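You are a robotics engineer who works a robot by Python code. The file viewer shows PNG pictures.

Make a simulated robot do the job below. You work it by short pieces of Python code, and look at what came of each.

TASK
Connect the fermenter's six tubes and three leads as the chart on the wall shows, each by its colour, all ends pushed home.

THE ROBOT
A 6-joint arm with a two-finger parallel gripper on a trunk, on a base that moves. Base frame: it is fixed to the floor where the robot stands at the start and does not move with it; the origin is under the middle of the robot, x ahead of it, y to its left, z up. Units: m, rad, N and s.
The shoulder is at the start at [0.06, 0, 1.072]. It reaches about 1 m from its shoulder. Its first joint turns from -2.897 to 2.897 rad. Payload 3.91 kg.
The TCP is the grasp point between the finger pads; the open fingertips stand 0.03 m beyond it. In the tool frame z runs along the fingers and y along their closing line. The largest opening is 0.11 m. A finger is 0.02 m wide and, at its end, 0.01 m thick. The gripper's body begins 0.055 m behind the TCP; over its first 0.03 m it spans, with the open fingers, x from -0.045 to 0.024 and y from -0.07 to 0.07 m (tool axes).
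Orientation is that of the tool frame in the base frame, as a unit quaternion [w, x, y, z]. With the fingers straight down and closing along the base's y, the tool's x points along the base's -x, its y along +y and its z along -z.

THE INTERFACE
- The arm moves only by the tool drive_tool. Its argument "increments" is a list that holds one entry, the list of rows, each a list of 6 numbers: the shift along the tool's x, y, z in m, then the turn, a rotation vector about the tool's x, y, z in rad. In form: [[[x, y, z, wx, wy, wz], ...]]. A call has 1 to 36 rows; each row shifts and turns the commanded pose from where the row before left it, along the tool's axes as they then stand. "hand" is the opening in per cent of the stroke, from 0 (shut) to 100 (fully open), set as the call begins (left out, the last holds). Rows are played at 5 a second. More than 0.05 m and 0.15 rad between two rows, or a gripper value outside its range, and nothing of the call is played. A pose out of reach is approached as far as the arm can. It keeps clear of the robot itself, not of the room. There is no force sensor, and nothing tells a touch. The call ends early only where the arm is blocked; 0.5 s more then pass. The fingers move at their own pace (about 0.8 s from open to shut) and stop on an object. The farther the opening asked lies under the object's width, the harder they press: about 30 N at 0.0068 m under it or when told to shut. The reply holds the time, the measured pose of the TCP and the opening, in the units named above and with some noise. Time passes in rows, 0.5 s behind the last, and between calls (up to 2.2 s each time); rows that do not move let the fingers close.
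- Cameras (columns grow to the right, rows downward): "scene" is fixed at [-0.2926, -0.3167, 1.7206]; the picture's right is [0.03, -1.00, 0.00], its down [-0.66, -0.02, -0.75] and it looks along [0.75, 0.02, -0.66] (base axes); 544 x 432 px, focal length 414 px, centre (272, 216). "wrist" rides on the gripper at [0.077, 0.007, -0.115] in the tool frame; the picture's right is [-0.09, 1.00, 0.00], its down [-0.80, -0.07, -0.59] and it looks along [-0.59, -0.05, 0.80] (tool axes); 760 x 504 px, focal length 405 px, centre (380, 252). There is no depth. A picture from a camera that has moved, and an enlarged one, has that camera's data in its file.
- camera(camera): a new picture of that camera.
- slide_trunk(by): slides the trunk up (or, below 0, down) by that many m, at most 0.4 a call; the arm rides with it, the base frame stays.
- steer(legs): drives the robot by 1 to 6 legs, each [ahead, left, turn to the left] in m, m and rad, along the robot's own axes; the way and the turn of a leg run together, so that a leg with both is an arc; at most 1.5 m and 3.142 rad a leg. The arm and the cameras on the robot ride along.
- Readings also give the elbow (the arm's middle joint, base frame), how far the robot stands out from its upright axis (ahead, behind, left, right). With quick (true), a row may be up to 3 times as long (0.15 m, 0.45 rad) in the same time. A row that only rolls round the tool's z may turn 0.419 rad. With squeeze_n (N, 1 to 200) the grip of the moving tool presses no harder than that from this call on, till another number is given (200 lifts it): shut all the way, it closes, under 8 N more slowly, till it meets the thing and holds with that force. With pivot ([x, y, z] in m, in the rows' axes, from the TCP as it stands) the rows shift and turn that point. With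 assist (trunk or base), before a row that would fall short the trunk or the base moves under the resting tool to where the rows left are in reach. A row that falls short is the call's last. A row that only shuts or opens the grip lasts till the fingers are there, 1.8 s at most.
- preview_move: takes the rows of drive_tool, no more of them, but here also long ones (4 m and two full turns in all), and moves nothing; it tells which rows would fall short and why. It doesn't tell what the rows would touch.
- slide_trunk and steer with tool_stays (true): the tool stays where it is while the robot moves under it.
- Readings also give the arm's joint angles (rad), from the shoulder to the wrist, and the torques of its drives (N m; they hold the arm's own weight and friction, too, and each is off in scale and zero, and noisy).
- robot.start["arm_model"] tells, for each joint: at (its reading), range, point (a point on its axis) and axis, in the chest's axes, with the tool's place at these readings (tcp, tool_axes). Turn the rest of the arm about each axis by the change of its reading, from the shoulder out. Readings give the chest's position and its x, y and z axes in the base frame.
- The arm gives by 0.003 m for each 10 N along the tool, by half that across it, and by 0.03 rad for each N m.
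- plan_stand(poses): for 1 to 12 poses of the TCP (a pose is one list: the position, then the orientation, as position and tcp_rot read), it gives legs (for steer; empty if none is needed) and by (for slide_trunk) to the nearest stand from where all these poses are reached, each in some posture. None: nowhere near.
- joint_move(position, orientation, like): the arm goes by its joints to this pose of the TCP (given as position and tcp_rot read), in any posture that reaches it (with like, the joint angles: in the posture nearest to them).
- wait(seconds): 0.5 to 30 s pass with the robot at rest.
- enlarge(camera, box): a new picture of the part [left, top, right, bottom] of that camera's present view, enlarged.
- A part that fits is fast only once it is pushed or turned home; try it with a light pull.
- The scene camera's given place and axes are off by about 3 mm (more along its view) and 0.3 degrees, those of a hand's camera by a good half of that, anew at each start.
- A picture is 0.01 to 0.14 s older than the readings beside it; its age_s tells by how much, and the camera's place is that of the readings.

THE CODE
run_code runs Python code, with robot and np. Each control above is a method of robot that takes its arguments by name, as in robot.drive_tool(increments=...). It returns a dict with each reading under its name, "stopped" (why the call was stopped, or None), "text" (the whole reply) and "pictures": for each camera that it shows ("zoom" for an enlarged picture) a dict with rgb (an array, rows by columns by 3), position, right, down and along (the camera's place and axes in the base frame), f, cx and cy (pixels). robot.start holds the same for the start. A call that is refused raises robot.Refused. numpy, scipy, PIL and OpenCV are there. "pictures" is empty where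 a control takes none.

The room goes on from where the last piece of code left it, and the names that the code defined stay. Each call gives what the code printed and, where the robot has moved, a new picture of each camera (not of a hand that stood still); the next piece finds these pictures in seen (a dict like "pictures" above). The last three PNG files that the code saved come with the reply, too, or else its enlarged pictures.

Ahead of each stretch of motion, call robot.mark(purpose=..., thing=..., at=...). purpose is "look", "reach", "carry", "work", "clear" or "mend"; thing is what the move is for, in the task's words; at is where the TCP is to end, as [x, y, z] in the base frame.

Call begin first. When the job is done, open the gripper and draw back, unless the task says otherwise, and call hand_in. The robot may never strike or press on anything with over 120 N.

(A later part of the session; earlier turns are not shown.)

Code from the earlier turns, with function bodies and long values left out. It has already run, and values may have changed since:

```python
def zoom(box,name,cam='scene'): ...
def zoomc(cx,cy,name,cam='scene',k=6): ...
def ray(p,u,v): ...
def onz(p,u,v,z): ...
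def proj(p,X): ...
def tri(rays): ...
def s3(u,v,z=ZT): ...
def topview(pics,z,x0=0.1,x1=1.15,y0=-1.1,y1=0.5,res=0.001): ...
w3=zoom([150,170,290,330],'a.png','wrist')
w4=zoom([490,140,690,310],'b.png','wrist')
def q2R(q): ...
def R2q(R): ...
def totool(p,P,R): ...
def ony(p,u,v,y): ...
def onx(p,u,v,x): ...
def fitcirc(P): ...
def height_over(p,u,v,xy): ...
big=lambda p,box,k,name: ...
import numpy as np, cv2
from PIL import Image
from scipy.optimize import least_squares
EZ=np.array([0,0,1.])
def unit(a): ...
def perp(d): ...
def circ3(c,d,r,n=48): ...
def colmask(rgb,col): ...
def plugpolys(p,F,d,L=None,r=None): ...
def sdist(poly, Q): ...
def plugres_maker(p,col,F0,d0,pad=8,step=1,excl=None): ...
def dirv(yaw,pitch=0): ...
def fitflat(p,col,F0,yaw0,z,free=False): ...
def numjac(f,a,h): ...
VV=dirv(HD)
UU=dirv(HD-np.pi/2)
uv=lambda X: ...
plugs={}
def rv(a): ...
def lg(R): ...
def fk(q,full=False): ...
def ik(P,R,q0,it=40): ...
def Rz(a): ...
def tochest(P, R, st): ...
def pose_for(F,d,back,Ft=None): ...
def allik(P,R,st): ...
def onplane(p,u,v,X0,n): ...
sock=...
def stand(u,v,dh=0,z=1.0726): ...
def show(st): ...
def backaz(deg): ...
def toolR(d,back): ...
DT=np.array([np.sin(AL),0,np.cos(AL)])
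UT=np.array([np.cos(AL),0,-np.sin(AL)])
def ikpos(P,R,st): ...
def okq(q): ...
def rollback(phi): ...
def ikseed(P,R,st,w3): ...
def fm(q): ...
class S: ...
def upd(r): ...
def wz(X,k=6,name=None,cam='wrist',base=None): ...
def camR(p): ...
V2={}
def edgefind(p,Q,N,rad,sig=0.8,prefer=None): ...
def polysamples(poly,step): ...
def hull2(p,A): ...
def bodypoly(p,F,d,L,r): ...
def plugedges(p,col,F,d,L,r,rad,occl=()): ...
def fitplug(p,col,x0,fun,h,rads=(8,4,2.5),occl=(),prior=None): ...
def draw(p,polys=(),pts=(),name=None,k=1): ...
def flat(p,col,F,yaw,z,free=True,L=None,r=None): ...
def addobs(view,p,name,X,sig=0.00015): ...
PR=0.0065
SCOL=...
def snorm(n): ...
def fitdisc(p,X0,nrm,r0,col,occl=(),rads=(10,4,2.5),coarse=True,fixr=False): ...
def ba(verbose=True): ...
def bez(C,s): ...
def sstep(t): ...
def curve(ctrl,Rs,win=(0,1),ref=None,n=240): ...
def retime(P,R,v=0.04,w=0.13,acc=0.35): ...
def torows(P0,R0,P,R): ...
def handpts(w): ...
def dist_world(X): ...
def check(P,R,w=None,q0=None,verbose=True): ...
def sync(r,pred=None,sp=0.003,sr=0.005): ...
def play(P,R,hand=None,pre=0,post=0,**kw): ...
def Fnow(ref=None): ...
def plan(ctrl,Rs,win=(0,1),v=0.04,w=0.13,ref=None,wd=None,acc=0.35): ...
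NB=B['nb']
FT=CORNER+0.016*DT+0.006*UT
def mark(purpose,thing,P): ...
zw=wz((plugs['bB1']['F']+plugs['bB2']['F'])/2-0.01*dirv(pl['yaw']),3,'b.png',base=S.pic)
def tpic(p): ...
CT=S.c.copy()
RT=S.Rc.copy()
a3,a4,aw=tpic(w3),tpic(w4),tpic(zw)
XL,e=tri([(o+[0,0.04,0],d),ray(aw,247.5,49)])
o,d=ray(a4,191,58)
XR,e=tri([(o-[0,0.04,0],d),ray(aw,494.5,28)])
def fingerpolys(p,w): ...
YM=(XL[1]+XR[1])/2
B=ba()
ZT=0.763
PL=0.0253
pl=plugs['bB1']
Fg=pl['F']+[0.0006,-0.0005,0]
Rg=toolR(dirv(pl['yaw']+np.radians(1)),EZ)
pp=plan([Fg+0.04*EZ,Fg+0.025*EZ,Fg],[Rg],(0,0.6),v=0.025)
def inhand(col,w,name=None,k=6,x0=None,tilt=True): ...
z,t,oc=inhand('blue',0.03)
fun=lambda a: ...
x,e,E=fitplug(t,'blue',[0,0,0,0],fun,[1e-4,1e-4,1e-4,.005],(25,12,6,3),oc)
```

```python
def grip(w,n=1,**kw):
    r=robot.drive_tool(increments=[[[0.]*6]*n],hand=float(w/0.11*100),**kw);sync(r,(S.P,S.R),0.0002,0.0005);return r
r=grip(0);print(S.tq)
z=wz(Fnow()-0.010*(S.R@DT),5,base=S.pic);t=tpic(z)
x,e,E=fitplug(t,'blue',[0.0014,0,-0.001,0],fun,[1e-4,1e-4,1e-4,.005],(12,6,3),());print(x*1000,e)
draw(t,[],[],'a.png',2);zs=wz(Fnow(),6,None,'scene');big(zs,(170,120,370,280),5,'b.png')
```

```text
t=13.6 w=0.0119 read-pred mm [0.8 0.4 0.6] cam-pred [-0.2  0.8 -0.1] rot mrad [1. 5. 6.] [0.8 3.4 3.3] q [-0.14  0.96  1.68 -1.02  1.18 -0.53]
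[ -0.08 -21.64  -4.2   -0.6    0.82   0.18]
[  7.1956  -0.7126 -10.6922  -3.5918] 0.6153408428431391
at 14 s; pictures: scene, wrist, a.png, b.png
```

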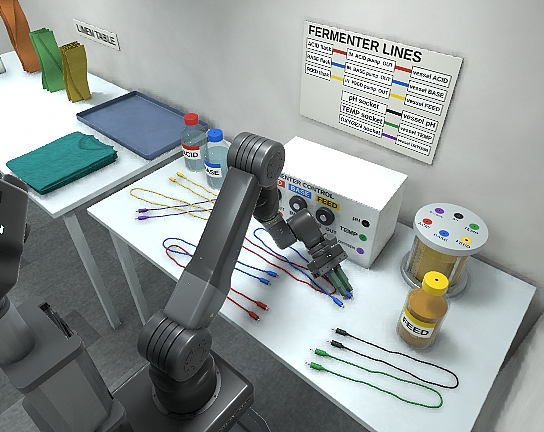

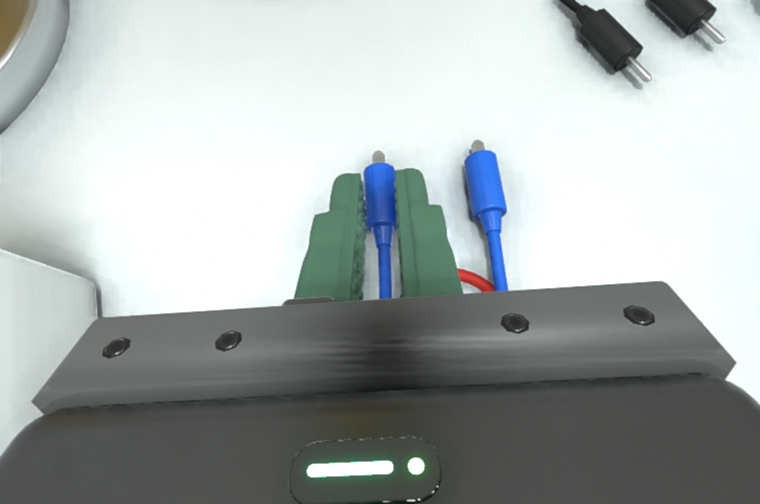

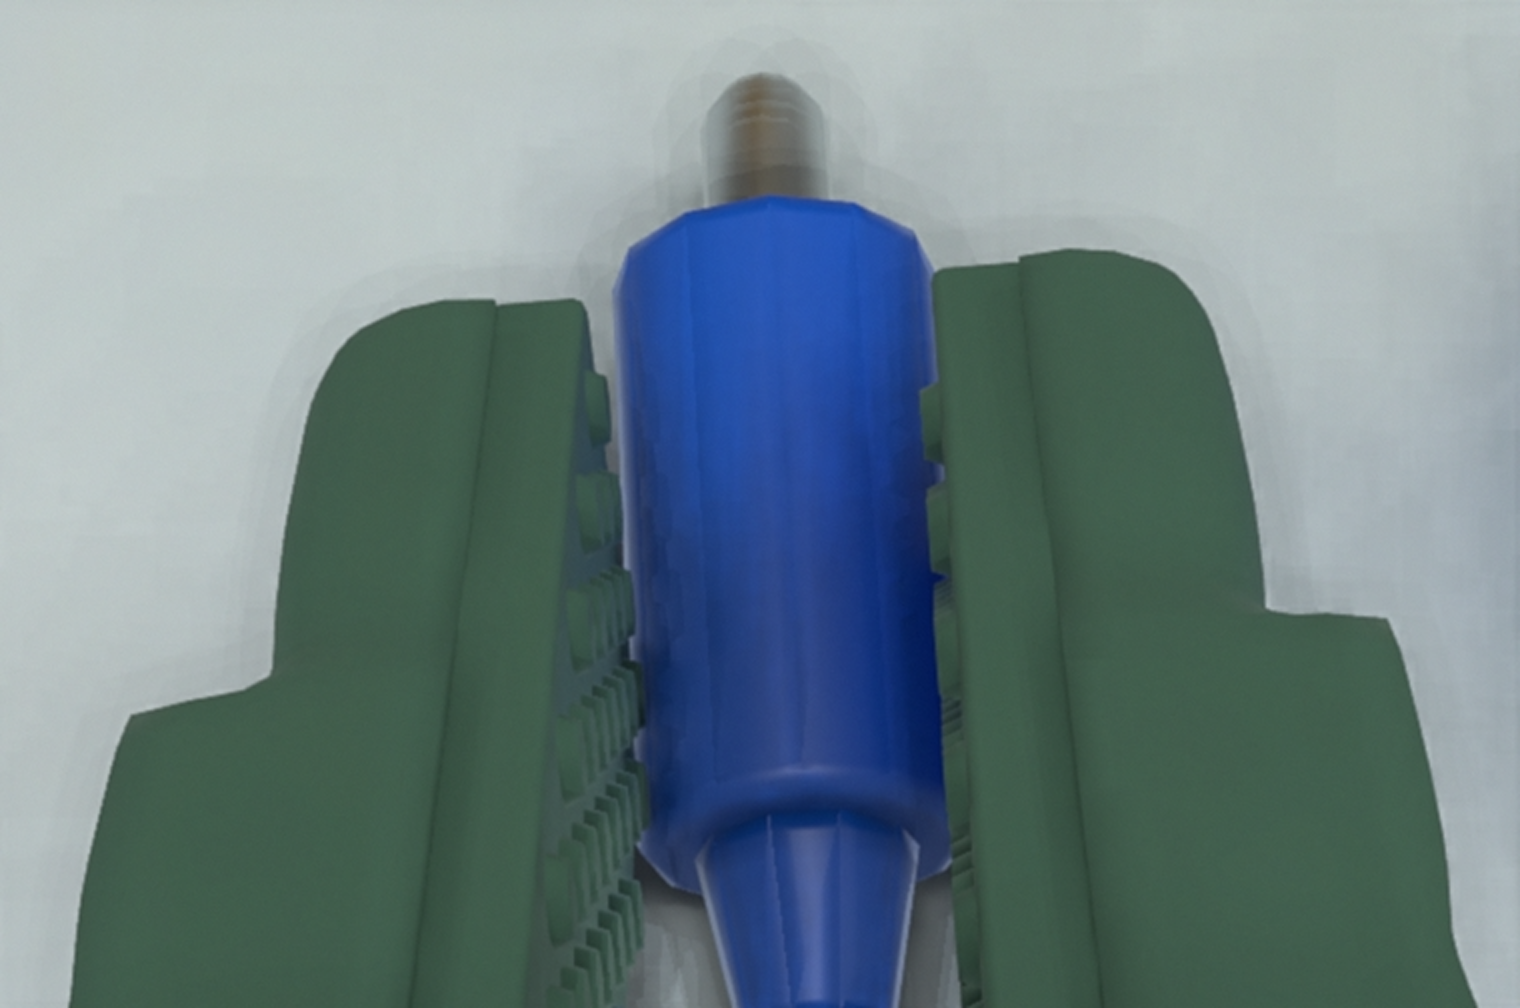

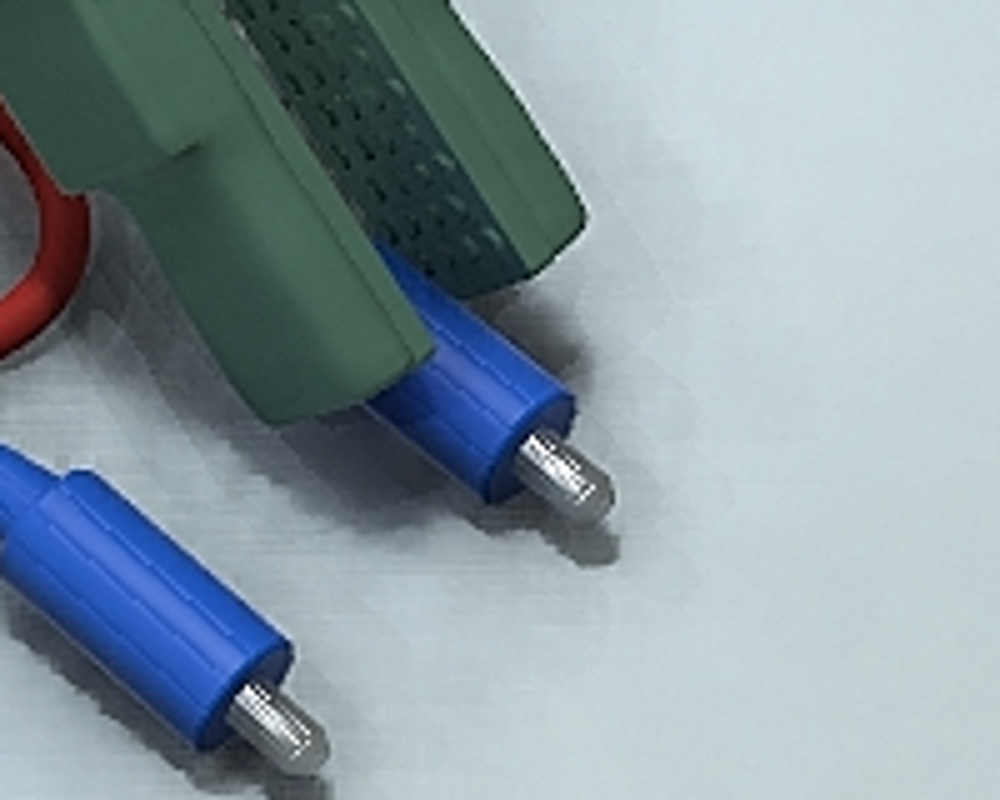

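```python
YT=np.array([0,1.,0])
def scenecal(p):
    o=dict(p);v=B['V']['scene'];R0=camR(p);R=R0@rv(v[3:]);o['position']=p['position']+R0@v[:3];o['right'],o['down'],o['along']=R.T;return o
def scene_in_tool(zs,pix,pts):
    t=totool(scenecal(zs),S.P,S.R);pts=np.array(pts)
    d=np.mean([ (lambda o,dd:X-(o+dd*((X-o)@dd)))(*ray(t,*q)) for q,X in zip(pix,pts)],0)
    t['position']=t['position']+d;print('  shift',d*1000,'res',(proj(t,pts)-np.array(pix)).round(2).tolist());return t
def fcorner(s,w): return np.array([0.0099,s*(w/2+0.00085),0.0284])
ts=scene_in_tool(zs,[(257,190.4),(276,175.4)],[fcorner(1,S.w),fcorner(-1,S.w)])
funp=lambda a:(FT+a[0]*DT+a[1]*YT+a[2]*UT,rv(UT*a[3])@rv(YT*a[4])@DT,PL,0.00645)
def fitmulti(pics,col,x0,rads=(8,4,2.5),occls=None,prior=None):
    x=np.array(x0,float);h=[1e-4,1e-4,1e-4,.005,.005]
    for rad in rads:
        Es=[plugedges(p,col,*funp(x),rad,oc) for p,oc in zip(pics,occls)]
        def g(a): return np.concatenate([sdist(bodypoly(p,*funp(a)),E) for p,E in zip(pics,Es)]+([] if prior is None else [prior(a)]))
        s=least_squares(g,x,x_scale=np.array(h)*10,jac=lambda a:numjac(g,a,h),loss='cauchy',f_scale=max(0.7,rad/5));x=s.x
    return x,Es
xx,Es=fitmulti([t,ts],'blue',[0.0014,0,-0.001,0,0],(6,4,2.5),[fingerpolys(z,S.w-0.001)[:2],[hull2(ts,np.array([[x,S.w/2+y,zz] for x in(-.0105,.0105) for y in(0,.011) for zz in(.0305,-.04)]))]],prior=lambda a:np.array([a[4]*300,a[3]*100]))
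print(xx*1000)
im1=draw(t,[bodypoly(t,*funp(xx))],Es[0]);im2=draw(ts,[bodypoly(ts,*funp(xx))],Es[1],None,4)[600:1104,800:1400]
Image.fromarray(np.hstack([im1[:,200:560],im2])).save('a.png')
FH=funp(xx)[0]
Rb=toolR(NB,rollback(25));Fb=sock['bO']-0.06*NB
F0=Fnow()
pp=plan([F0+0.10*EZ-0.04*VV,Fb-0.10*NB+0.06*EZ+0.04*UU,Fb-0.05*NB,Fb],[Rb],(0.1,0.85),v=0.03)
```

```text
shift [ 1.2153 -1.3021  1.9948] res [[-0.05, -0.07], [0.05, 0.07]]
[ 1.5081  0.0337 -1.18    0.1024  0.0692]
rows 19 q end [-0.2   0.68  2.15 -2.63  0.75 -0.7 ] margins [2.4  1.12 0.37 0.21 0.8  2.31] min|J6| 0.75 max step 0.18
  near: {'table': (10, 0, 'fing'), 'unit': (29, 0, 'palm'), 'pumps': (11, 0, 'palm')}
at 14 s; pictures: scene, wrist, a.png
```

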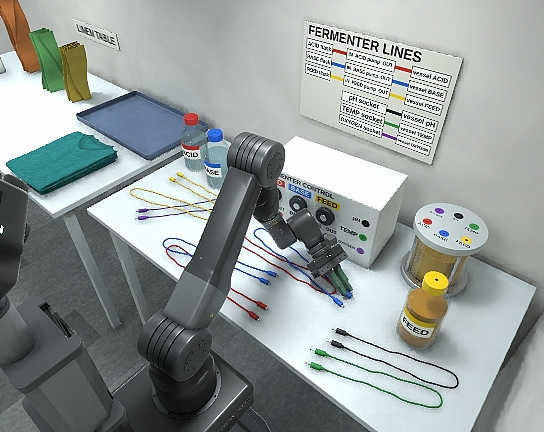

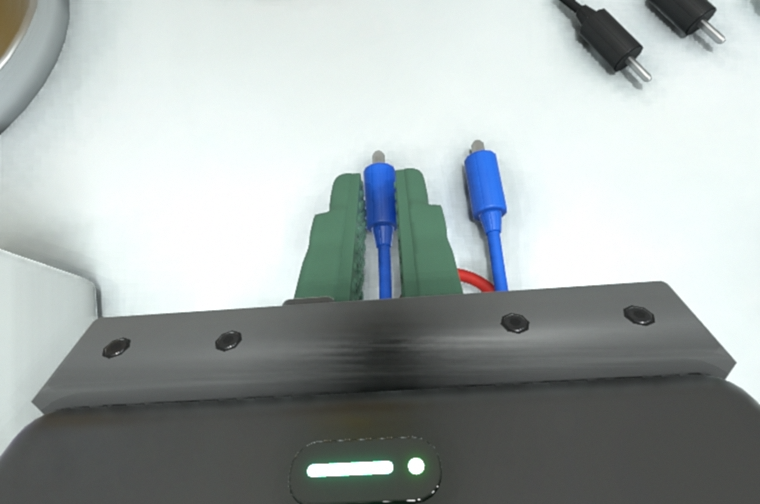

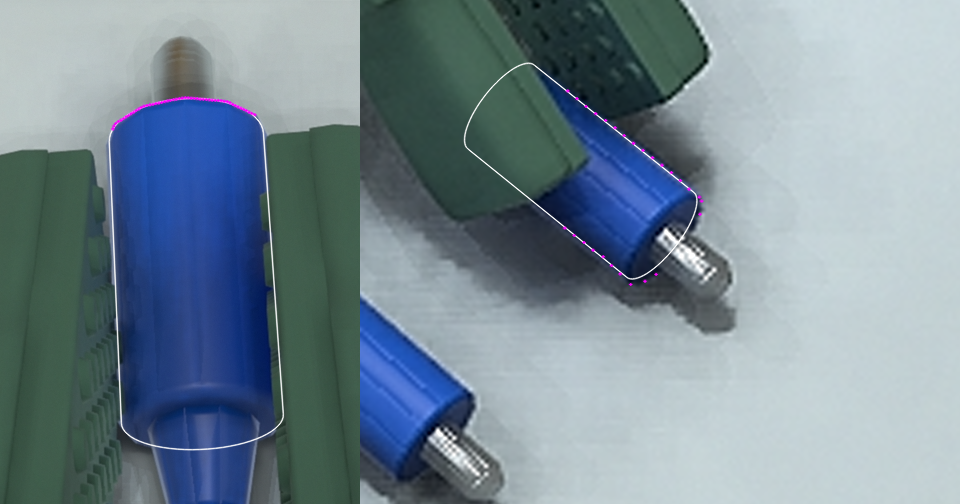

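```python
FH=FT+0.0018*DT-0.0013*UT
zgrip=z
mark('carry','blue tube',sock['bO']-Rb@FH)
r=play(*pp)
z=wz(Fnow()+0.02*(S.R@DT),2.5,'a.png',base=S.pic);zs=wz(Fnow(),3,'b.png','scene')
```

```text
t=18.0 w=0.0120 read-pred mm [ 2.2  0.2 -0.5] cam-pred [0.6 0.7 0.1] rot mrad [-3.8  0.4  2.1] [-2.2  0.7  2.2] q [-0.19  0.68  2.14 -2.64  0.74 -0.7 ]
at 18 s; pictures: scene, wrist, a.png, b.png
```

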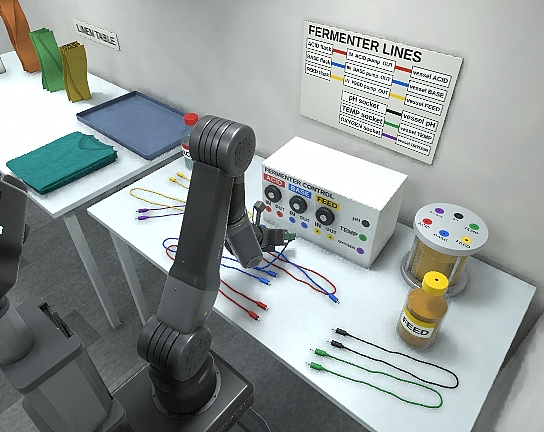

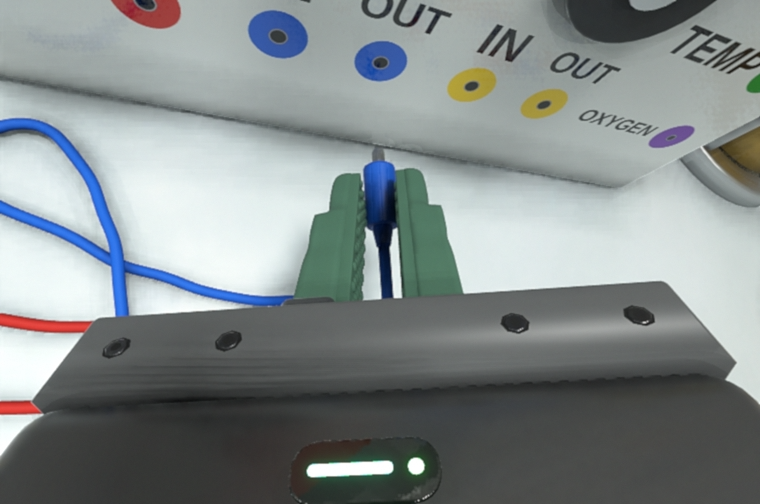

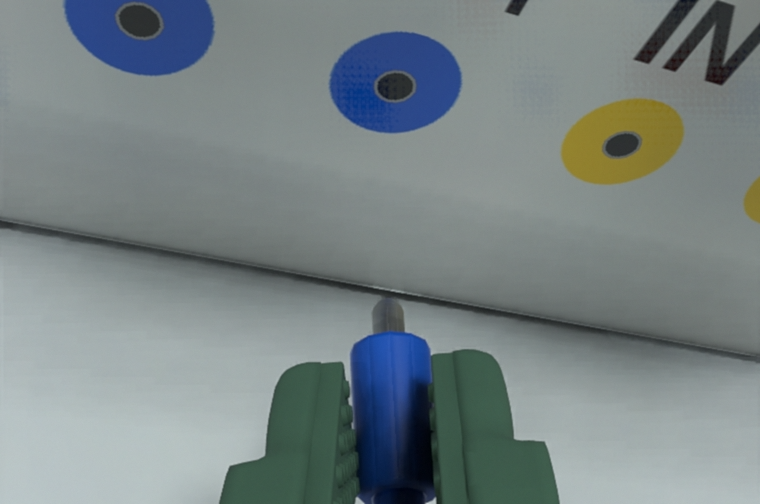

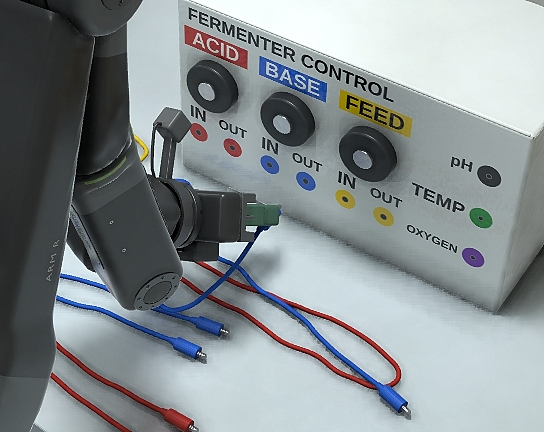

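```python
def est(p):
    """wrist picture with its camera placed by the blended tool pose"""
    o=dict(p);o['position']=S.P+S.R@CT;R=S.R@RT;o['right'],o['down'],o['along']=R.T;return o
TB=np.cross(NB,EZ)
LAY=dict(aI=(0,0),aO=(.046,0),bI=(.095,0),bO=(.141,0),fI=(.19,0),fO=(.236,0),OX=(.337,0),TE=(.337,.055),pH=(.337,.11))
print({n:((sock[n]-sock['aI'])@TB).round(4) for n in LAY})
def discrays(n,r0,X0=None,k=6,occ=True):
    X0=sock[n] if X0 is None else X0
    z=wz(X0,k,base=est(S.pic));p=est(z)
    oc=fingerpolys(z,S.w)+[hull2(tpic(z),np.vstack([circ3(FH,DT,0.0075),circ3(FH-0.03*DT,DT,0.0075),circ3(FH+0.016*DT,DT,0.0035)]))] if occ else ()
    C,r_,e,E=fitdisc(p,X0,snorm(n),r0,SCOL[n],oc)
    D=p['along']+np.outer((E[:,0]-p['cx'])/p['f'],p['right'])+np.outer((E[:,1]-p['cy'])/p['f'],p['down'])
    return dict(n=n,z=z,p=p,C=C,r=r_,e=e,E=E,D=D)
def fitboard(names,target,r0=0.012,freer=True,show=None):
    ds=[discrays(n,r0) for n in names];o=ds[0]['p']['position'];n0=snorm(target)
    for d in ds:print('  ',d['n'],((d['C']-sock[d['n']])*1000).round(1),'r %.3f e %.2f n %d'%(d['r']*1000,d['e'],len(d['E'])))
    def g(x):
        R=rv(x[3:6]);nn=R@n0;out=[]
        for d in ds:
            C=sock[target]+x[:3]+R@(sock[d['n']]-sock[target]);Y=o+d['D']*(((C-o)@nn)/(d['D']@nn))[:,None]
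            out.append((np.linalg.norm(Y-C,axis=1)-r0-x[6])/0.0001*np.sqrt(20/len(Y)))
        return np.r_[np.concatenate(out),x[3:6]/0.006,x[6]/(0.00005 if freer else 1e-6)]
    s=least_squares(g,np.zeros(7),x_scale=1e-3,loss='soft_l1',f_scale=1.0);x=s.x
    X=sock[target]+x[:3];nn=rv(x[3:6])@n0
    print('  board shift',(x[:3]*1000).round(2),'rot',(x[3:6]*1000).round(1),'dr %.3f'%(x[6]*1000),'rms %.2f'%np.sqrt(np.mean(s.fun**2)))
    S.ds=ds;return X,nn
def rel(X,nn):
    v=S.R.T@(X-S.P)-FH;n=S.R.T@nn
    print('  socket from plug front: ahead %.2f side %.2f up %.2f mm; normal side %.1f up %.1f mrad'%(v@DT*1000,v[1]*1000,v@UT*1000,n[1]*1000,n@UT*1000));return v
for n,(a,b) in LAY.items():sock[n]=B['X']['bO']+(a-0.141)*TB+b*EZ
X,nn=fitboard(['bI','bO','fI','fO','OX'],'bO');rel(X,nn)
for d in S.ds:addobs('w4',d['z'],d['n'],d['z']['position']+camR(d['z'])@camR(d['p']).T@(d['C']-d['p']['position']),0.0003)
B=ba();print(B['nb'],B['X']['bO'],X)
def plugshift(z0,z1):
    """motion of the held plug between two wrist zooms, by its outline"""
    pass
zh1=wz(Fnow()-0.010*(S.R@DT),5,base=S.pic)
def held(z,col,x0,fixup=True):
    t=tpic(z);f=lambda a:(FT+a[0]*DT+a[1]*YT+x0[2]*UT,DT,PL,0.00645)
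    x,e,E=fitplug(t,col,x0[:2],f,[1e-4,1e-4],(8,4,2.5),fingerpolys(z,S.w-0.001)[:2]);return x
print(held(zgrip,'blue',[0.0015,0,-0.0013])*1000,held(zh1,'blue',[0.0015,0,-0.0013])*1000)
Image.fromarray(np.hstack([zgrip['rgb'][:,230:540],zh1['rgb'][:,230:540]])).save('a.png');print(zgrip['cx'],zgrip['cy'],zh1['cx'],zh1['cy'])
```

```text
{'aI': np.float64(0.0), 'aO': np.float64(0.0459), 'bI': np.float64(0.0949), 'bO': np.float64(0.1409), 'fI': np.float64(0.1897), 'fO': np.float64(0.2356), 'OX': np.float64(0.3375), 'TE': np.float64(0.3375), 'pH': np.float64(0.3374)}
   bI [-1.5 -2.2 -0. ] r 12.300 e 0.30 n 406
   bO [-1.9 -2.8 -0.2] r 12.310 e 0.29 n 353
   fI [-2.3 -3.5 -0.3] r 12.337 e 0.26 n 317
   fO [-2.8 -4.2 -0.4] r 12.353 e 0.23 n 293
   OX [-4.5 -6.9 -0.7] r 12.365 e 0.21 n 261
  board shift [-2.9  -1.1   1.59] rot [-2.9  1.9 -6.6] dr 0.107 rms 0.23
  socket from plug front: ahead 55.94 side 3.49 up 0.27 mm; normal side 7.4 up -4.7 mrad
mount [-0.5267  0.1867 -0.4724  2.4185  3.3816  0.8025] [0.8735 0.8753 1.5093 1.72   1.2749 1.6141]
plug z 0.7683903107693472 0.001749366034938338 row z 0.8262794723301498 lid z 0.9593903107693473 0.004365808232641005 rms 0.3139468175490805
scene [-0.1276  2.0635 -1.8138 -1.3476 -2.762   2.907 ]
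w1 [-0.4157  0.7269 -0.7562  0.3776  1.141  -0.2146]
w2 [ 0.7137 -0.2891  1.0544 -0.2708  0.3025 -1.0305]
w0 [-0.6919 -0.156  -0.5439 -0.0163 -1.3445  0.3837]
w3 [ 0.6954  0.1094 -0.3625  0.0796  0.7881  2.8166]
w4 [-0.5509 -0.2711  0.4179  0.3959 -0.1665 -1.1167]
[ 0.8337 -0.5522  0.    ] [ 0.6802 -0.3863  0.8263] [ 0.6813 -0.3874  0.8251]
[1.5725 0.0444] [ 2.4585 -0.0046]
390.0 543.9 385.0 548.9
at 18 s; pictures: a.png
```

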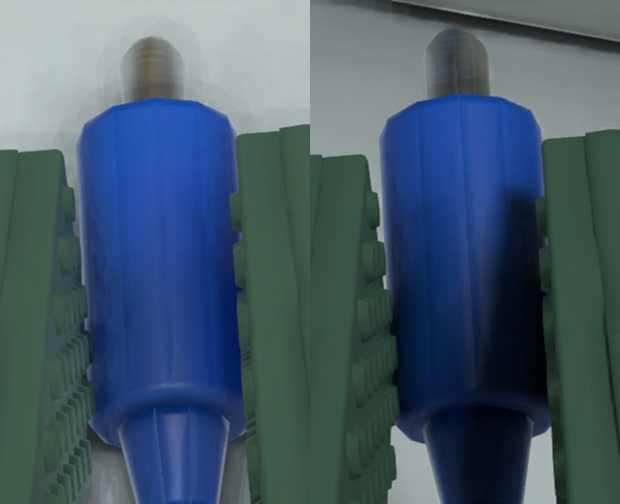

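```python
def gam(a,g=0.55): return (255*(a/255.)**g).astype(np.uint8)
def handzoom(box=(330,140,432,260)):
    z=robot.enlarge(camera='wrist',box=list(box))['pictures']['zoom'];z['w']=S.w;return z
zh2=handzoom();print(zh2['f'],zh2['cx'],zh2['cy'])
Image.fromarray(cv2.resize(gam(zh2['rgb'][:,270:490]),None,fx=3,fy=3,interpolation=cv2.INTER_CUBIC)).save('a.png')
big(V2['rB1'],(210,250,430,350),6,'b.png')
```

```text
1700.1 375.8 470.4
at 18 s; pictures: a.png, b.png
```

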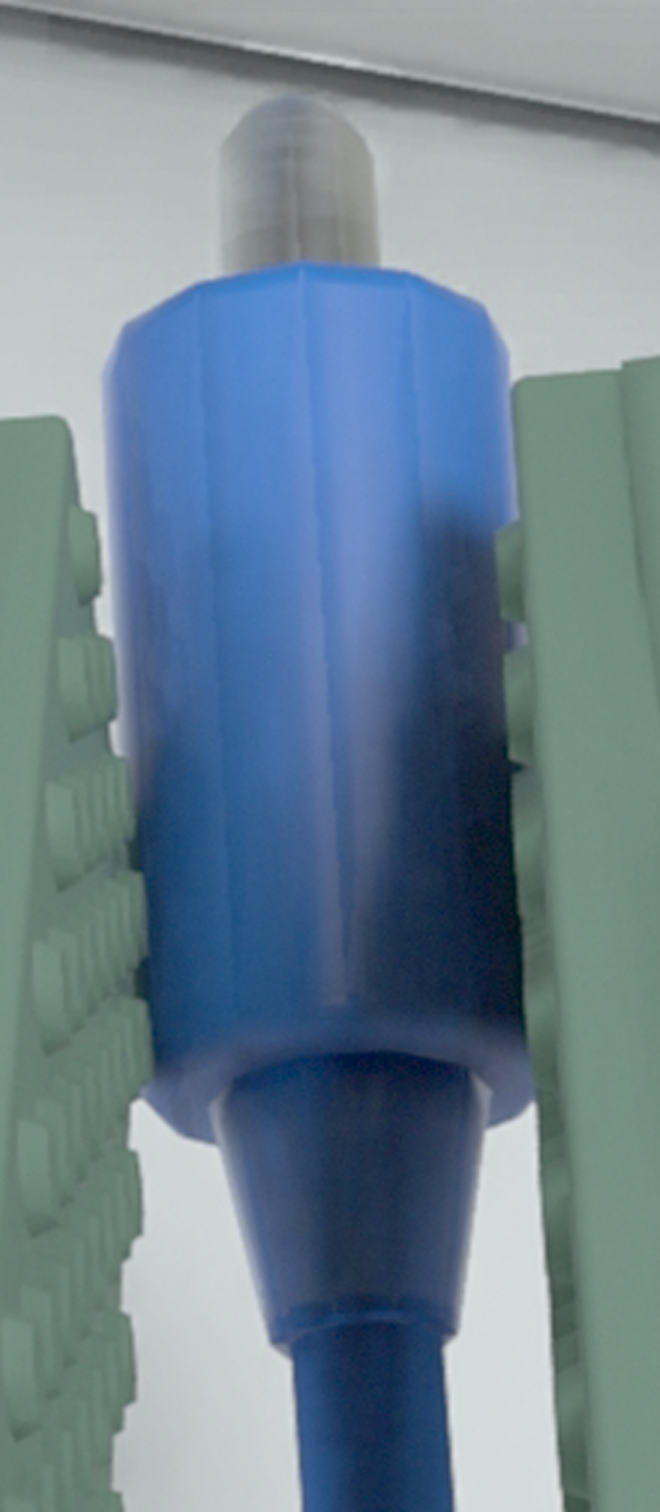

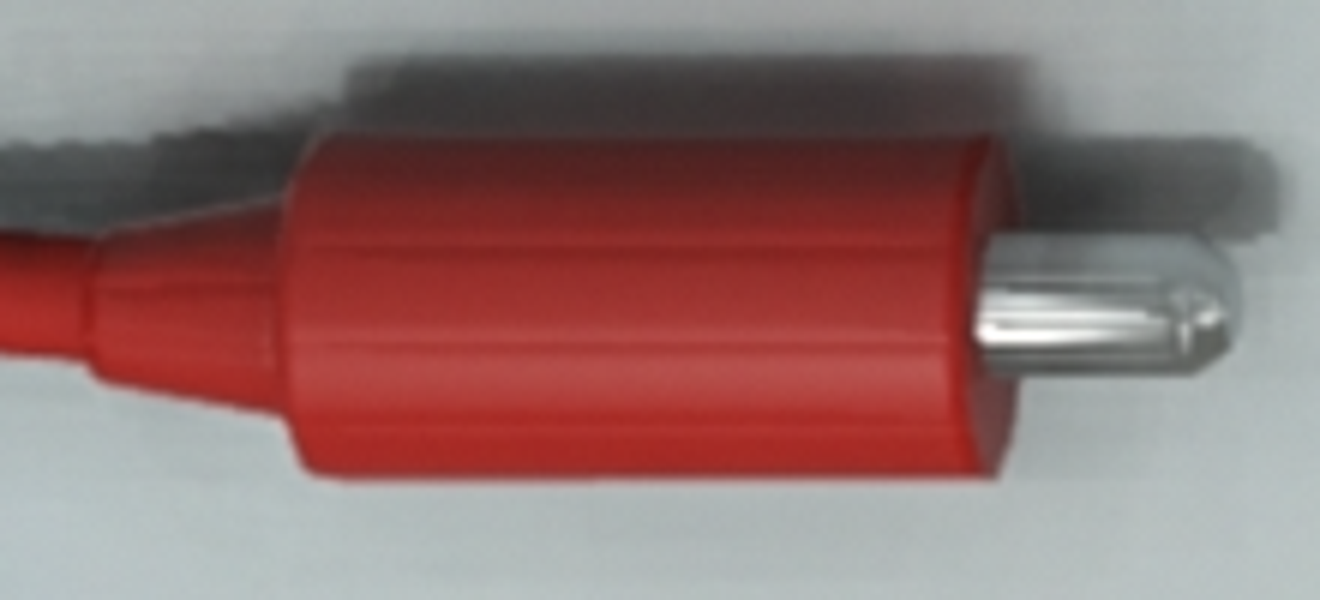

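```python
lib=r'''
def ring(F,Rp,s,r,n,psi=0):
    t=psi+np.arange(n)*2*np.pi/n
    return F+s*Rp[:,0]+r*(np.outer(np.sin(t),Rp[:,1])+np.outer(np.cos(t),Rp[:,2]))
def pframe(x):
    """x: ahead, side, up (m from FT), yaw, pitch (nose up), roll"""
    F=FT+x[0]*DT+x[1]*YT+x[2]*UT
    d=unit(DT+np.tan(x[3])*YT+np.tan(x[4])*UT);y=unit(YT-d*(YT@d));u=UT-d*(UT@d);u=unit(u-y*(u@y))
    return F,np.stack([d,y,u],1)
def parts(t,x,sh):
    F,Rp=pframe(x);r,L1,L2,r2,n0,n1,Ln,pr,pL,pt,ptr=sh
    body=hull2(t,np.vstack([ring(F,Rp,0,r,12,x[5]),ring(F,Rp,-L1,r,12,x[5]),ring(F,Rp,-L2,r2,12,x[5])]))
    neck=hull2(t,np.vstack([ring(F,Rp,-L2,n0,36),ring(F,Rp,-L2-Ln,n1,36)]))
    pin=hull2(t,np.vstack([ring(F,Rp,0,pr,36),ring(F,Rp,pL-pt,pr,36),ring(F,Rp,pL,ptr,36)]))
    cab=hull2(t,np.vstack([ring(F,Rp,-L2-Ln,0.0027,12),ring(F,Rp,-L2-Ln-0.01,0.003,12)]))
    return body,neck,pin,cab
def padpolys(t,w):
    return [hull2(t,np.array([[x,s*(w/2+y),z] for x in(-.0092,.0100) for y,z in((.0001,.0288),(.011,.029),(.011,-.05),(.0001,-.05))])) for s in(-1,1)]
def heldedges(t,col,x,sh,rad,w):
    P=parts(t,x,sh);oc=padpolys(t,w);h,wd=t['rgb'].shape[:2];out=[]
    for i in range(3):
        Q,N=polysamples(P[i],2.5);k=(Q[:,0]>rad+3)&(Q[:,0]<wd-rad-3)&(Q[:,1]>rad+3)&(Q[:,1]<h-rad-3)
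        for o in oc:k&=sdist(o,Q)>2.5
        if i==0:k&=sdist(P[1],Q)>4
        if i==1:k&=(sdist(P[0],Q)>4)&(sdist(P[3],Q)>1)
        if i==2:k&=sdist(P[0],Q)>6
        Q,N=Q[k],N[k]
        if len(Q)==0:out.append(Q);continue
        off,st=edgefind(t,Q,N,rad,prefer=None if i==2 else col);out.append((Q+off[:,None]*N)[st>(1.0 if i==2 else 3.0)])
    return out
def heldres(t,x,sh,Es):
    P=parts(t,x,sh);return np.concatenate([sdist(P[i],Es[i])*(0.5 if i==2 else 1) for i in range(3) if len(Es[i])])
HX=np.array([1e-4,1e-4,1e-4,.004,.004,.02])
def drawheld(t,x,sh,Es,k=2):
    im=draw(dict(rgb=gam(t['rgb'],0.7)),parts(t,x,sh)[:3],np.vstack(Es)[::2],None,k);u=int(proj(t,FT)[0]*k)+10*k;return im[:,u-95*k:u+95*k]
'''
open('lib3.py','w').write(lib);exec(lib)
SH=np.array([6.55,24.8,26,5.6,4.5,3.0,8,2.65,10,2,1.5])*1e-3
tg,th1,th2=tpic(zgrip),tpic(zh1),tpic(zh2)
xg=np.array([0.0016,0,-0.0013,0,0,0]);xh=np.array([0.0022,0,0,0,0.05,0]);sh=SH.copy()
for rad in (8,5,3,2.5):
    Eg=heldedges(tg,'blue',xg,sh,rad,0.012);E1=heldedges(th1,'blue',xh,sh,rad,0.012);E2=heldedges(th2,'blue',xh,sh,rad,0.012)
    def g(a): return np.r_[heldres(tg,a[:6],a[12:],Eg),heldres(th1,a[6:12],a[12:],E1),heldres(th2,a[6:12],a[12:],E2),(a[2]+0.0013)/1e-5,a[4]/0.0005,(a[12:]-SH)/0.0004]
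    hh=np.r_[HX,HX,[5e-5]*11]
    s=least_squares(g,np.r_[xg,xh,sh],x_scale=hh*10,jac=lambda a:numjac(g,a,hh),loss='soft_l1',f_scale=0.5,max_nfev=25);xg,xh,sh=s.x[:6],s.x[6:12],s.x[12:]
sd=np.sqrt(np.diag(np.linalg.inv(s.jac.T@s.jac)))
print(xg*1000,xh*1000,sd[6:12]*1000,sh*1000,np.median(np.abs(s.fun)),sep='\n')
Image.fromarray(np.hstack([drawheld(tg,xg,sh,Eg),drawheld(th1,xh,sh,E1),drawheld(th2,xh,sh,E2)])).save('a.png')
```

```text
[ 1.5325  0.0424 -1.3    -1.9872 -0.0432 50.2282]
[ 1.4348  0.0795  0.6761 -1.2249 39.8865 54.7546]
[ 0.1638  0.0175  0.2587  0.5969  6.586  12.2845]
[ 6.6559 25.0391 25.5437  6.1378  4.3831  2.9058  7.8475  2.565  11.1051  3.6872  0.4443]
0.2603383055374735
at 18 s; pictures: a.png
```

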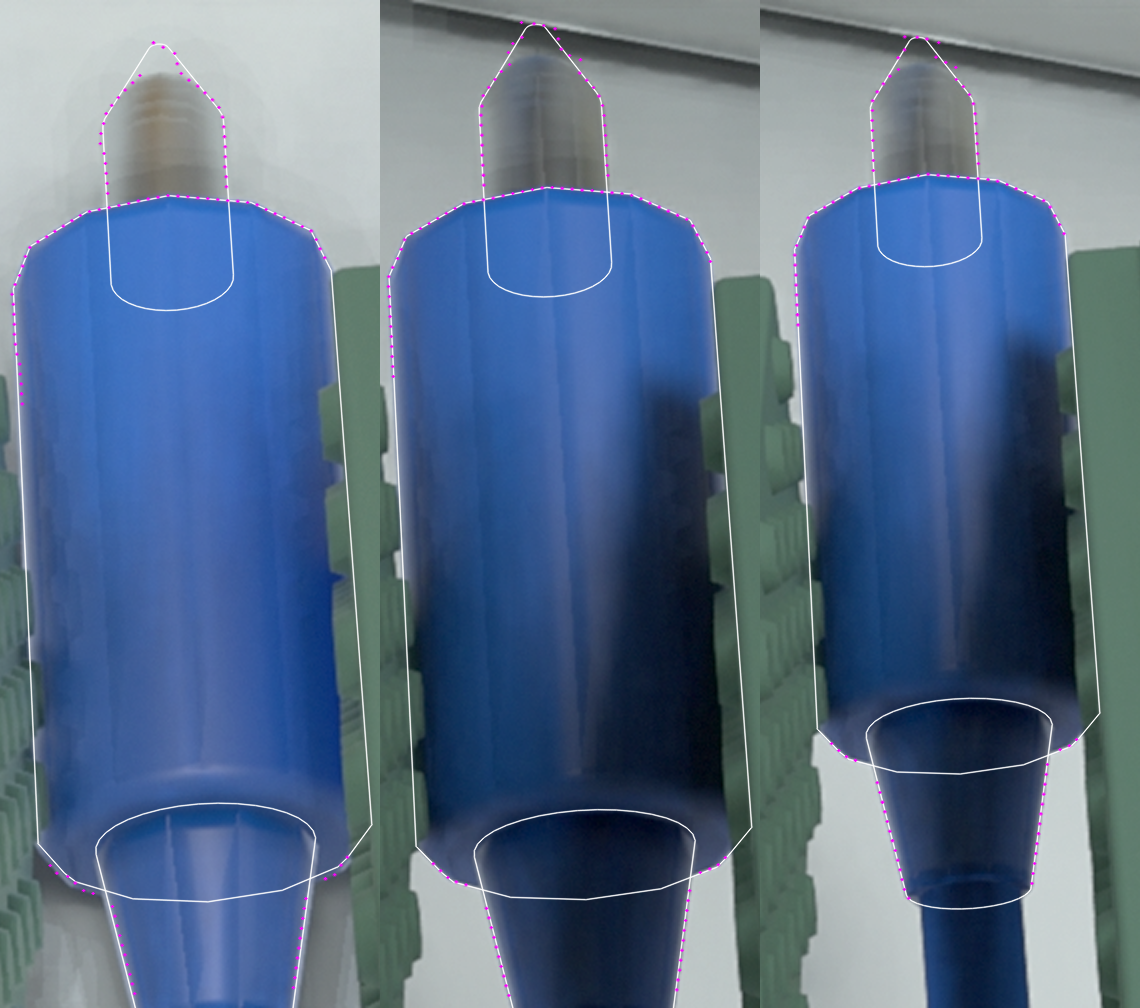

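```python
sh[7:]=np.array([2.56,9.6,2,1.3])*1e-3;SH=sh.copy()
for rad in (3,2.5,2):
    Eg=heldedges(tg,'blue',xg,sh,rad,0.012);E1=heldedges(th1,'blue',xh,sh,rad,0.012);E2=heldedges(th2,'blue',xh,sh,rad,0.012)
    s=least_squares(g,np.r_[xg,xh,sh],x_scale=hh*10,jac=lambda a:numjac(g,a,hh),loss='soft_l1',f_scale=0.5,max_nfev=25);xg,xh,sh=s.x[:6],s.x[6:12],s.x[12:]
print(xg*1000,xh*1000,sh*1000,np.median(np.abs(s.fun)),sep='\n')
Image.fromarray(np.hstack([drawheld(tg,xg,sh,Eg)[:400],drawheld(th1,xh,sh,E1)[:400]])).save('a.png')
```

```text
[ 1.543   0.0453 -1.3    -1.9784 -0.05   48.0698]
[ 1.2638  0.0905  0.9915 -1.2266 42.1572 53.9859]
[ 6.6411 24.9927 25.4459  6.1946  4.3859  2.9003  7.8573  2.555   9.5771  1.9936  0.9882]
0.24541513649180047
at 18 s; pictures: a.png
```

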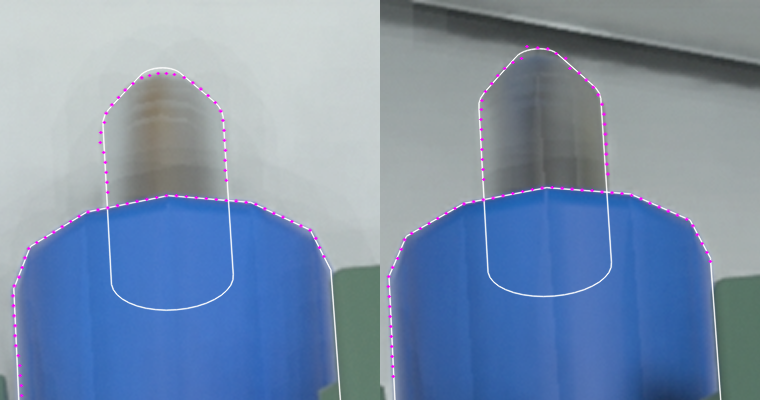

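```python
SH=sh.copy();SH[8]=0.0095
def fitheld(col,x0,sh=None,pivot=None,name=None,rads=(10,6,3,2.5),z=None):
    sh=SH if sh is None else sh;z=z or handzoom((318,128,442,258));t=tpic(z);x=np.array(x0,float);S.zh=z
    for rad in rads:
        Es=heldedges(t,col,x,sh,rad,S.w);n=sum(len(e) for e in Es)
        def g(a):
            pri=[a[3]/0.01*0.3,(a[4]-x0[4])/0.15]
            if pivot is not None: pri+=[((a[2]-0.021*a[4])-pivot)/0.0005*2.0]
            return np.r_[heldres(t,a,sh,Es),pri]
        s=least_squares(g,x,x_scale=HX*10,jac=lambda a:numjac(g,a,HX),loss='soft_l1',f_scale=0.5,max_nfev=25);x=s.x
    print('  held: ahead %.2f side %.2f up %.2f yaw %.0f pitch %.0f roll %.0f | tip up %.2f pivot up %.2f res %.2f'%(*(x*1000),(x[2]+sh[8]*x[4])*1000,(x[2]-0.021*x[4])*1000,np.median(np.abs(s.fun))))
    S.him=drawheld(t,x,sh,Es,1)
    if name:Image.fromarray(drawheld(t,x,sh,Es)).save(name)
    return x
def aim(x,X,nn,gap):
    F,Rp=pframe(x);d=S.R@Rp[:,0];ax=np.cross(d,nn);R=rv(ax/max(np.linalg.norm(ax),1e-9)*np.arcsin(min(1,np.linalg.norm(ax))))@S.R
    return X-nn*gap-R@F,R
def lineto(P,R,v=0.02,w=0.08,via=None):
    Z=np.zeros(3);return plan(([] if via is None else via)+[P],[R],(0,0.7),v,w,ref=Z)
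xh=np.array([0.0015,0.00007,0.00045,0,0.055,0.05])
P,R=aim(xh,X,NB,0.0135);FH=pframe(xh)[0]
pp=lineto(P,R,via=[P-0.02*NB]);r=play(*pp)
x1=fitheld('blue',xh);x2=fitheld('blue',xh,pivot=-0.0013)
X,nn=fitboard(['bI','bO','fI','fO'],'bO');rel(X,nn)
z=wz(X,4,'a.png',base=est(S.pic));zs=wz(X,6,'b.png','scene')
```

```text
rows 5 q end [-0.21  0.71  2.02 -2.49  0.62 -0.84] margins [2.65 1.35 0.52 0.25 1.28 2.16] min|J6| 0.62 max step 0.06
  near: {'table': (45, 0, 'body'), 'unit': (21, 4, 'fing'), 'pumps': (27, 4, 'fing')}
  t=19.7 w=0.0120 read-pred mm [-0.5 -0.8  1.1] cam-pred [ 0.1  0.8 -0.1] rot mrad [ 2.5 -1.3 -4.1] [ 2.2  0.3 -2.7] q [-0.2   0.7   2.02 -2.49  0.61 -0.84]
  held: ahead 1.47 side 0.08 up 0.54 yaw -2 pitch 37 roll 47 | tip up 0.90 pivot up -0.24 res 0.19
  held: ahead 1.53 side 0.08 up 0.48 yaw -2 pitch 41 roll 50 | tip up 0.88 pivot up -0.39 res 0.21
   bI [-1.7 -2.6 -0.9] r 12.403 e 0.39 n 397
   bO [-2.2 -3.4 -0.9] r 12.389 e 0.37 n 274
   fI [-2.7 -4.1 -0.8] r 12.398 e 0.32 n 307
   fO [-3.2 -4.8 -0.8] r 12.392 e 0.28 n 287
  board shift [-3.09 -1.33  1.96] rot [1.  0.9 0.8] dr 0.142 rms 0.13
  socket from plug front: ahead 13.57 side 0.22 up 0.77 mm; normal side -2.6 up 55.3 mrad
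at 20 s; pictures: scene, wrist, a.png, b.png
```

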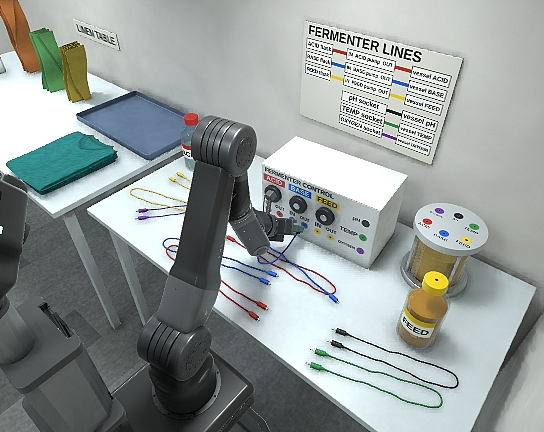

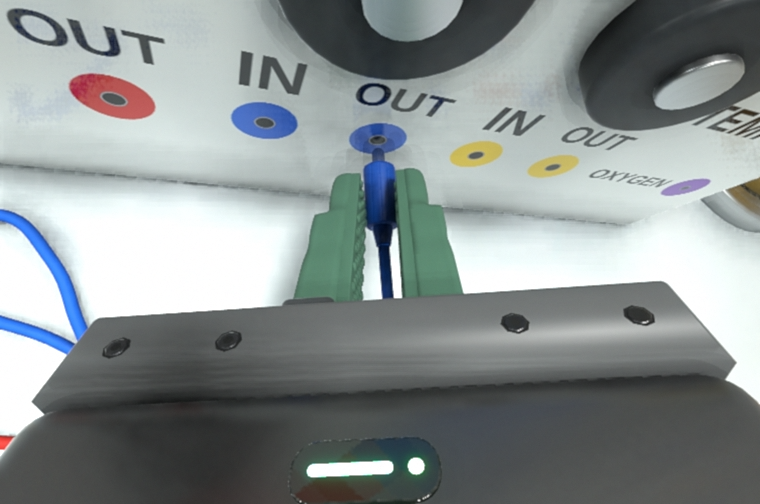

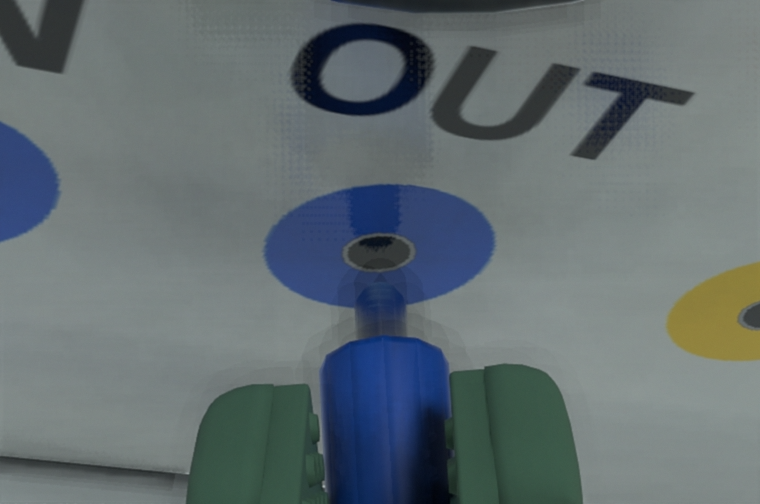

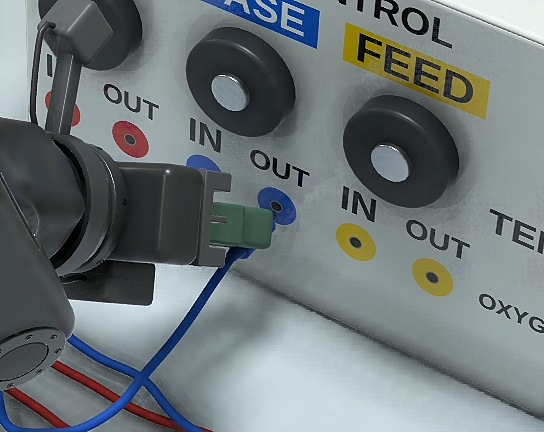

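```python
def straight(dv,steps,post=0,hand=None,**kw):
    c=np.cumsum(steps)/np.sum(steps);P=S.P+np.outer(c,dv);return play(P,np.array([S.R]*len(c)),hand=hand,post=post,**kw)
def lateral(x,X,nn):
    F,Rp=pframe(x);tip=S.P+S.R@(F+SH[8]*Rp[:,0]);e=X-tip;return e-nn*(e@nn),(X-(S.P+S.R@F))@nn
xh=x2;lat,gap=lateral(xh,X,NB);print(lat*1000,gap*1000,S.tq)
mark('work','blue tube',S.P+NB*gap)
def push(lat,dist,nn,post=1):
    n=int(np.ceil(dist/0.0035));P=S.P+lat+np.outer(np.arange(1,n+1)/n*dist,nn)
    return play(P,np.array([S.R]*n),post=post)
r=push(lat,gap+0.0025,NB);print(S.tq)
x1=fitheld('blue',xh)
X1,nn=fitboard(['bI','fI','fO'],'bO');FH=pframe(x1)[0];rel(X1,nn)
z=wz(X,4,'a.png',base=est(S.pic))
```

```text
[-0.089  -0.1347  0.2061] 13.56497299169233 [  0.01 -17.47  -4.15   0.1    0.85   0.17]
  t=21.2 w=0.0121 read-pred mm [-4.4  2.1 -0.4] cam-pred [-4.6  2.7  0.4] rot mrad [ 6.   9.5 -9. ] [ 5.7  8.  -7.5] q [-0.2   0.71  1.99 -2.45  0.59 -0.88]
[ -0.22 -17.35  -9.92  -0.3    1.66   0.21]
  held: ahead 0.59 side 0.09 up 1.90 yaw -8 pitch 6 roll 51 | tip up 1.96 pivot up 1.77 res 0.34
   bI [-1.5 -2.3  4.1] r 11.899 e 0.55 n 390
   fI [-0.5 -0.7  4.7] r 11.815 e 0.74 n 301
   fO [0.2 0.3 5. ] r 11.755 e 0.75 n 282
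  board shift [-0.5  -3.14  2.11] rot [-2.4 -4.2  3.9] dr 0.127 rms 0.13
  socket from plug front: ahead 3.77 side -0.08 up -1.11 mm; normal side -3.5 up 65.1 mrad
at 21 s; pictures: scene, wrist, a.png
```

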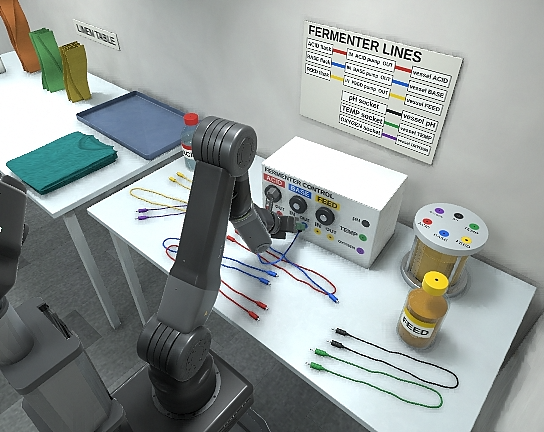

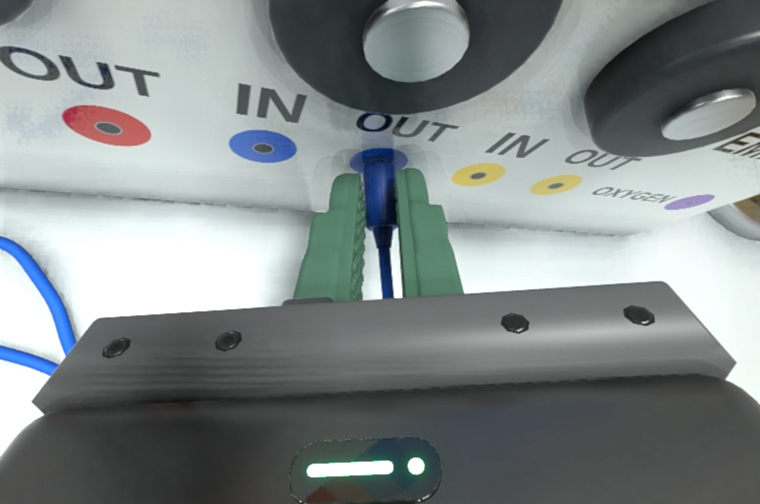

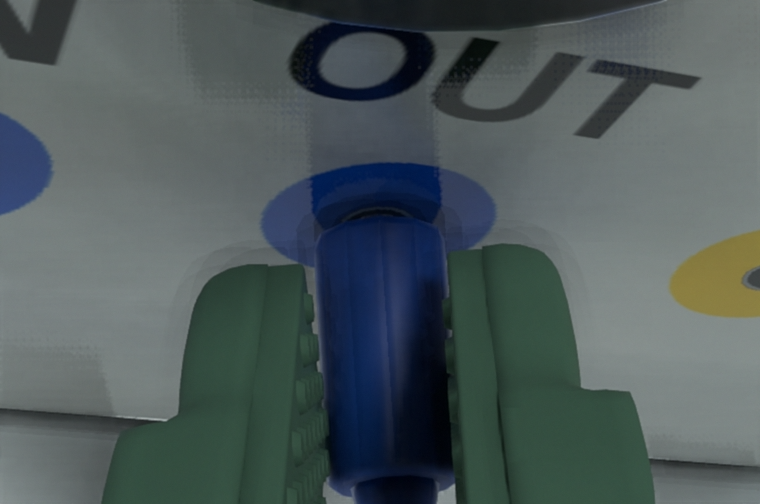

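```python
def jforce(dtq):
    p,r_,pts,axs=fk(S.q,True);G=p+r_@FT;J=np.cross(axs,G-pts);wt=np.array([1,1,1,1.5,1.5,1.5])
    return S.cR@np.linalg.lstsq(J*wt[:,None],dtq*wt,rcond=None)[0]
tq0=np.array([0.01,-17.47,-4.15,0.1,0.85,0.17]);print('force on the socket',jforce(S.tq-tq0))
def seat(n,names,x,show='a.png'):
    X1,nn=fitboard(names,n);F,Rp=pframe(x);v=S.R.T@(X1-S.P)-F
    print('  gap %.2f side %.2f up %.2f'%(v@DT*1000,v[1]*1000,v@UT*1000))
    if show:wz(X1-0.008*nn,4,show,base=est(S.pic))
    return X1
r=push(np.zeros(3),0.005,NB);print(S.tq,jforce(S.tq-tq0))
X1=seat('bO',['bI','fI','fO'],xh)
```

```text
force on the socket [12.6648 -7.0414 -2.7986]
  t=21.8 w=0.0121 read-pred mm [-7.1  3.5  0.4] cam-pred [-5.3  3.7  1.1] rot mrad [ 7.9 13.1 -7.9] [ 7.4 13.5 -8.1] q [-0.21  0.71  1.98 -2.43  0.58 -0.9 ]
[ -1.04 -19.21 -13.24  -0.24   2.25   0.1 ] [17.9045 -8.8252 -0.6823]
   bI [-2.4 -3.6 -3.2] r 12.658 e 0.43 n 390
   fI [-4.5 -6.8 -3.4] r 12.694 e 0.38 n 302
   fO [-5.6 -8.5 -3.5] r 12.711 e 0.32 n 284
  board shift [-4.57 -1.58  2.25] rot [ 1.1  2.  -1.4] dr 0.155 rms 0.13
  gap 1.08 side 0.11 up 0.05
at 22 s; pictures: scene, wrist, a.png
```

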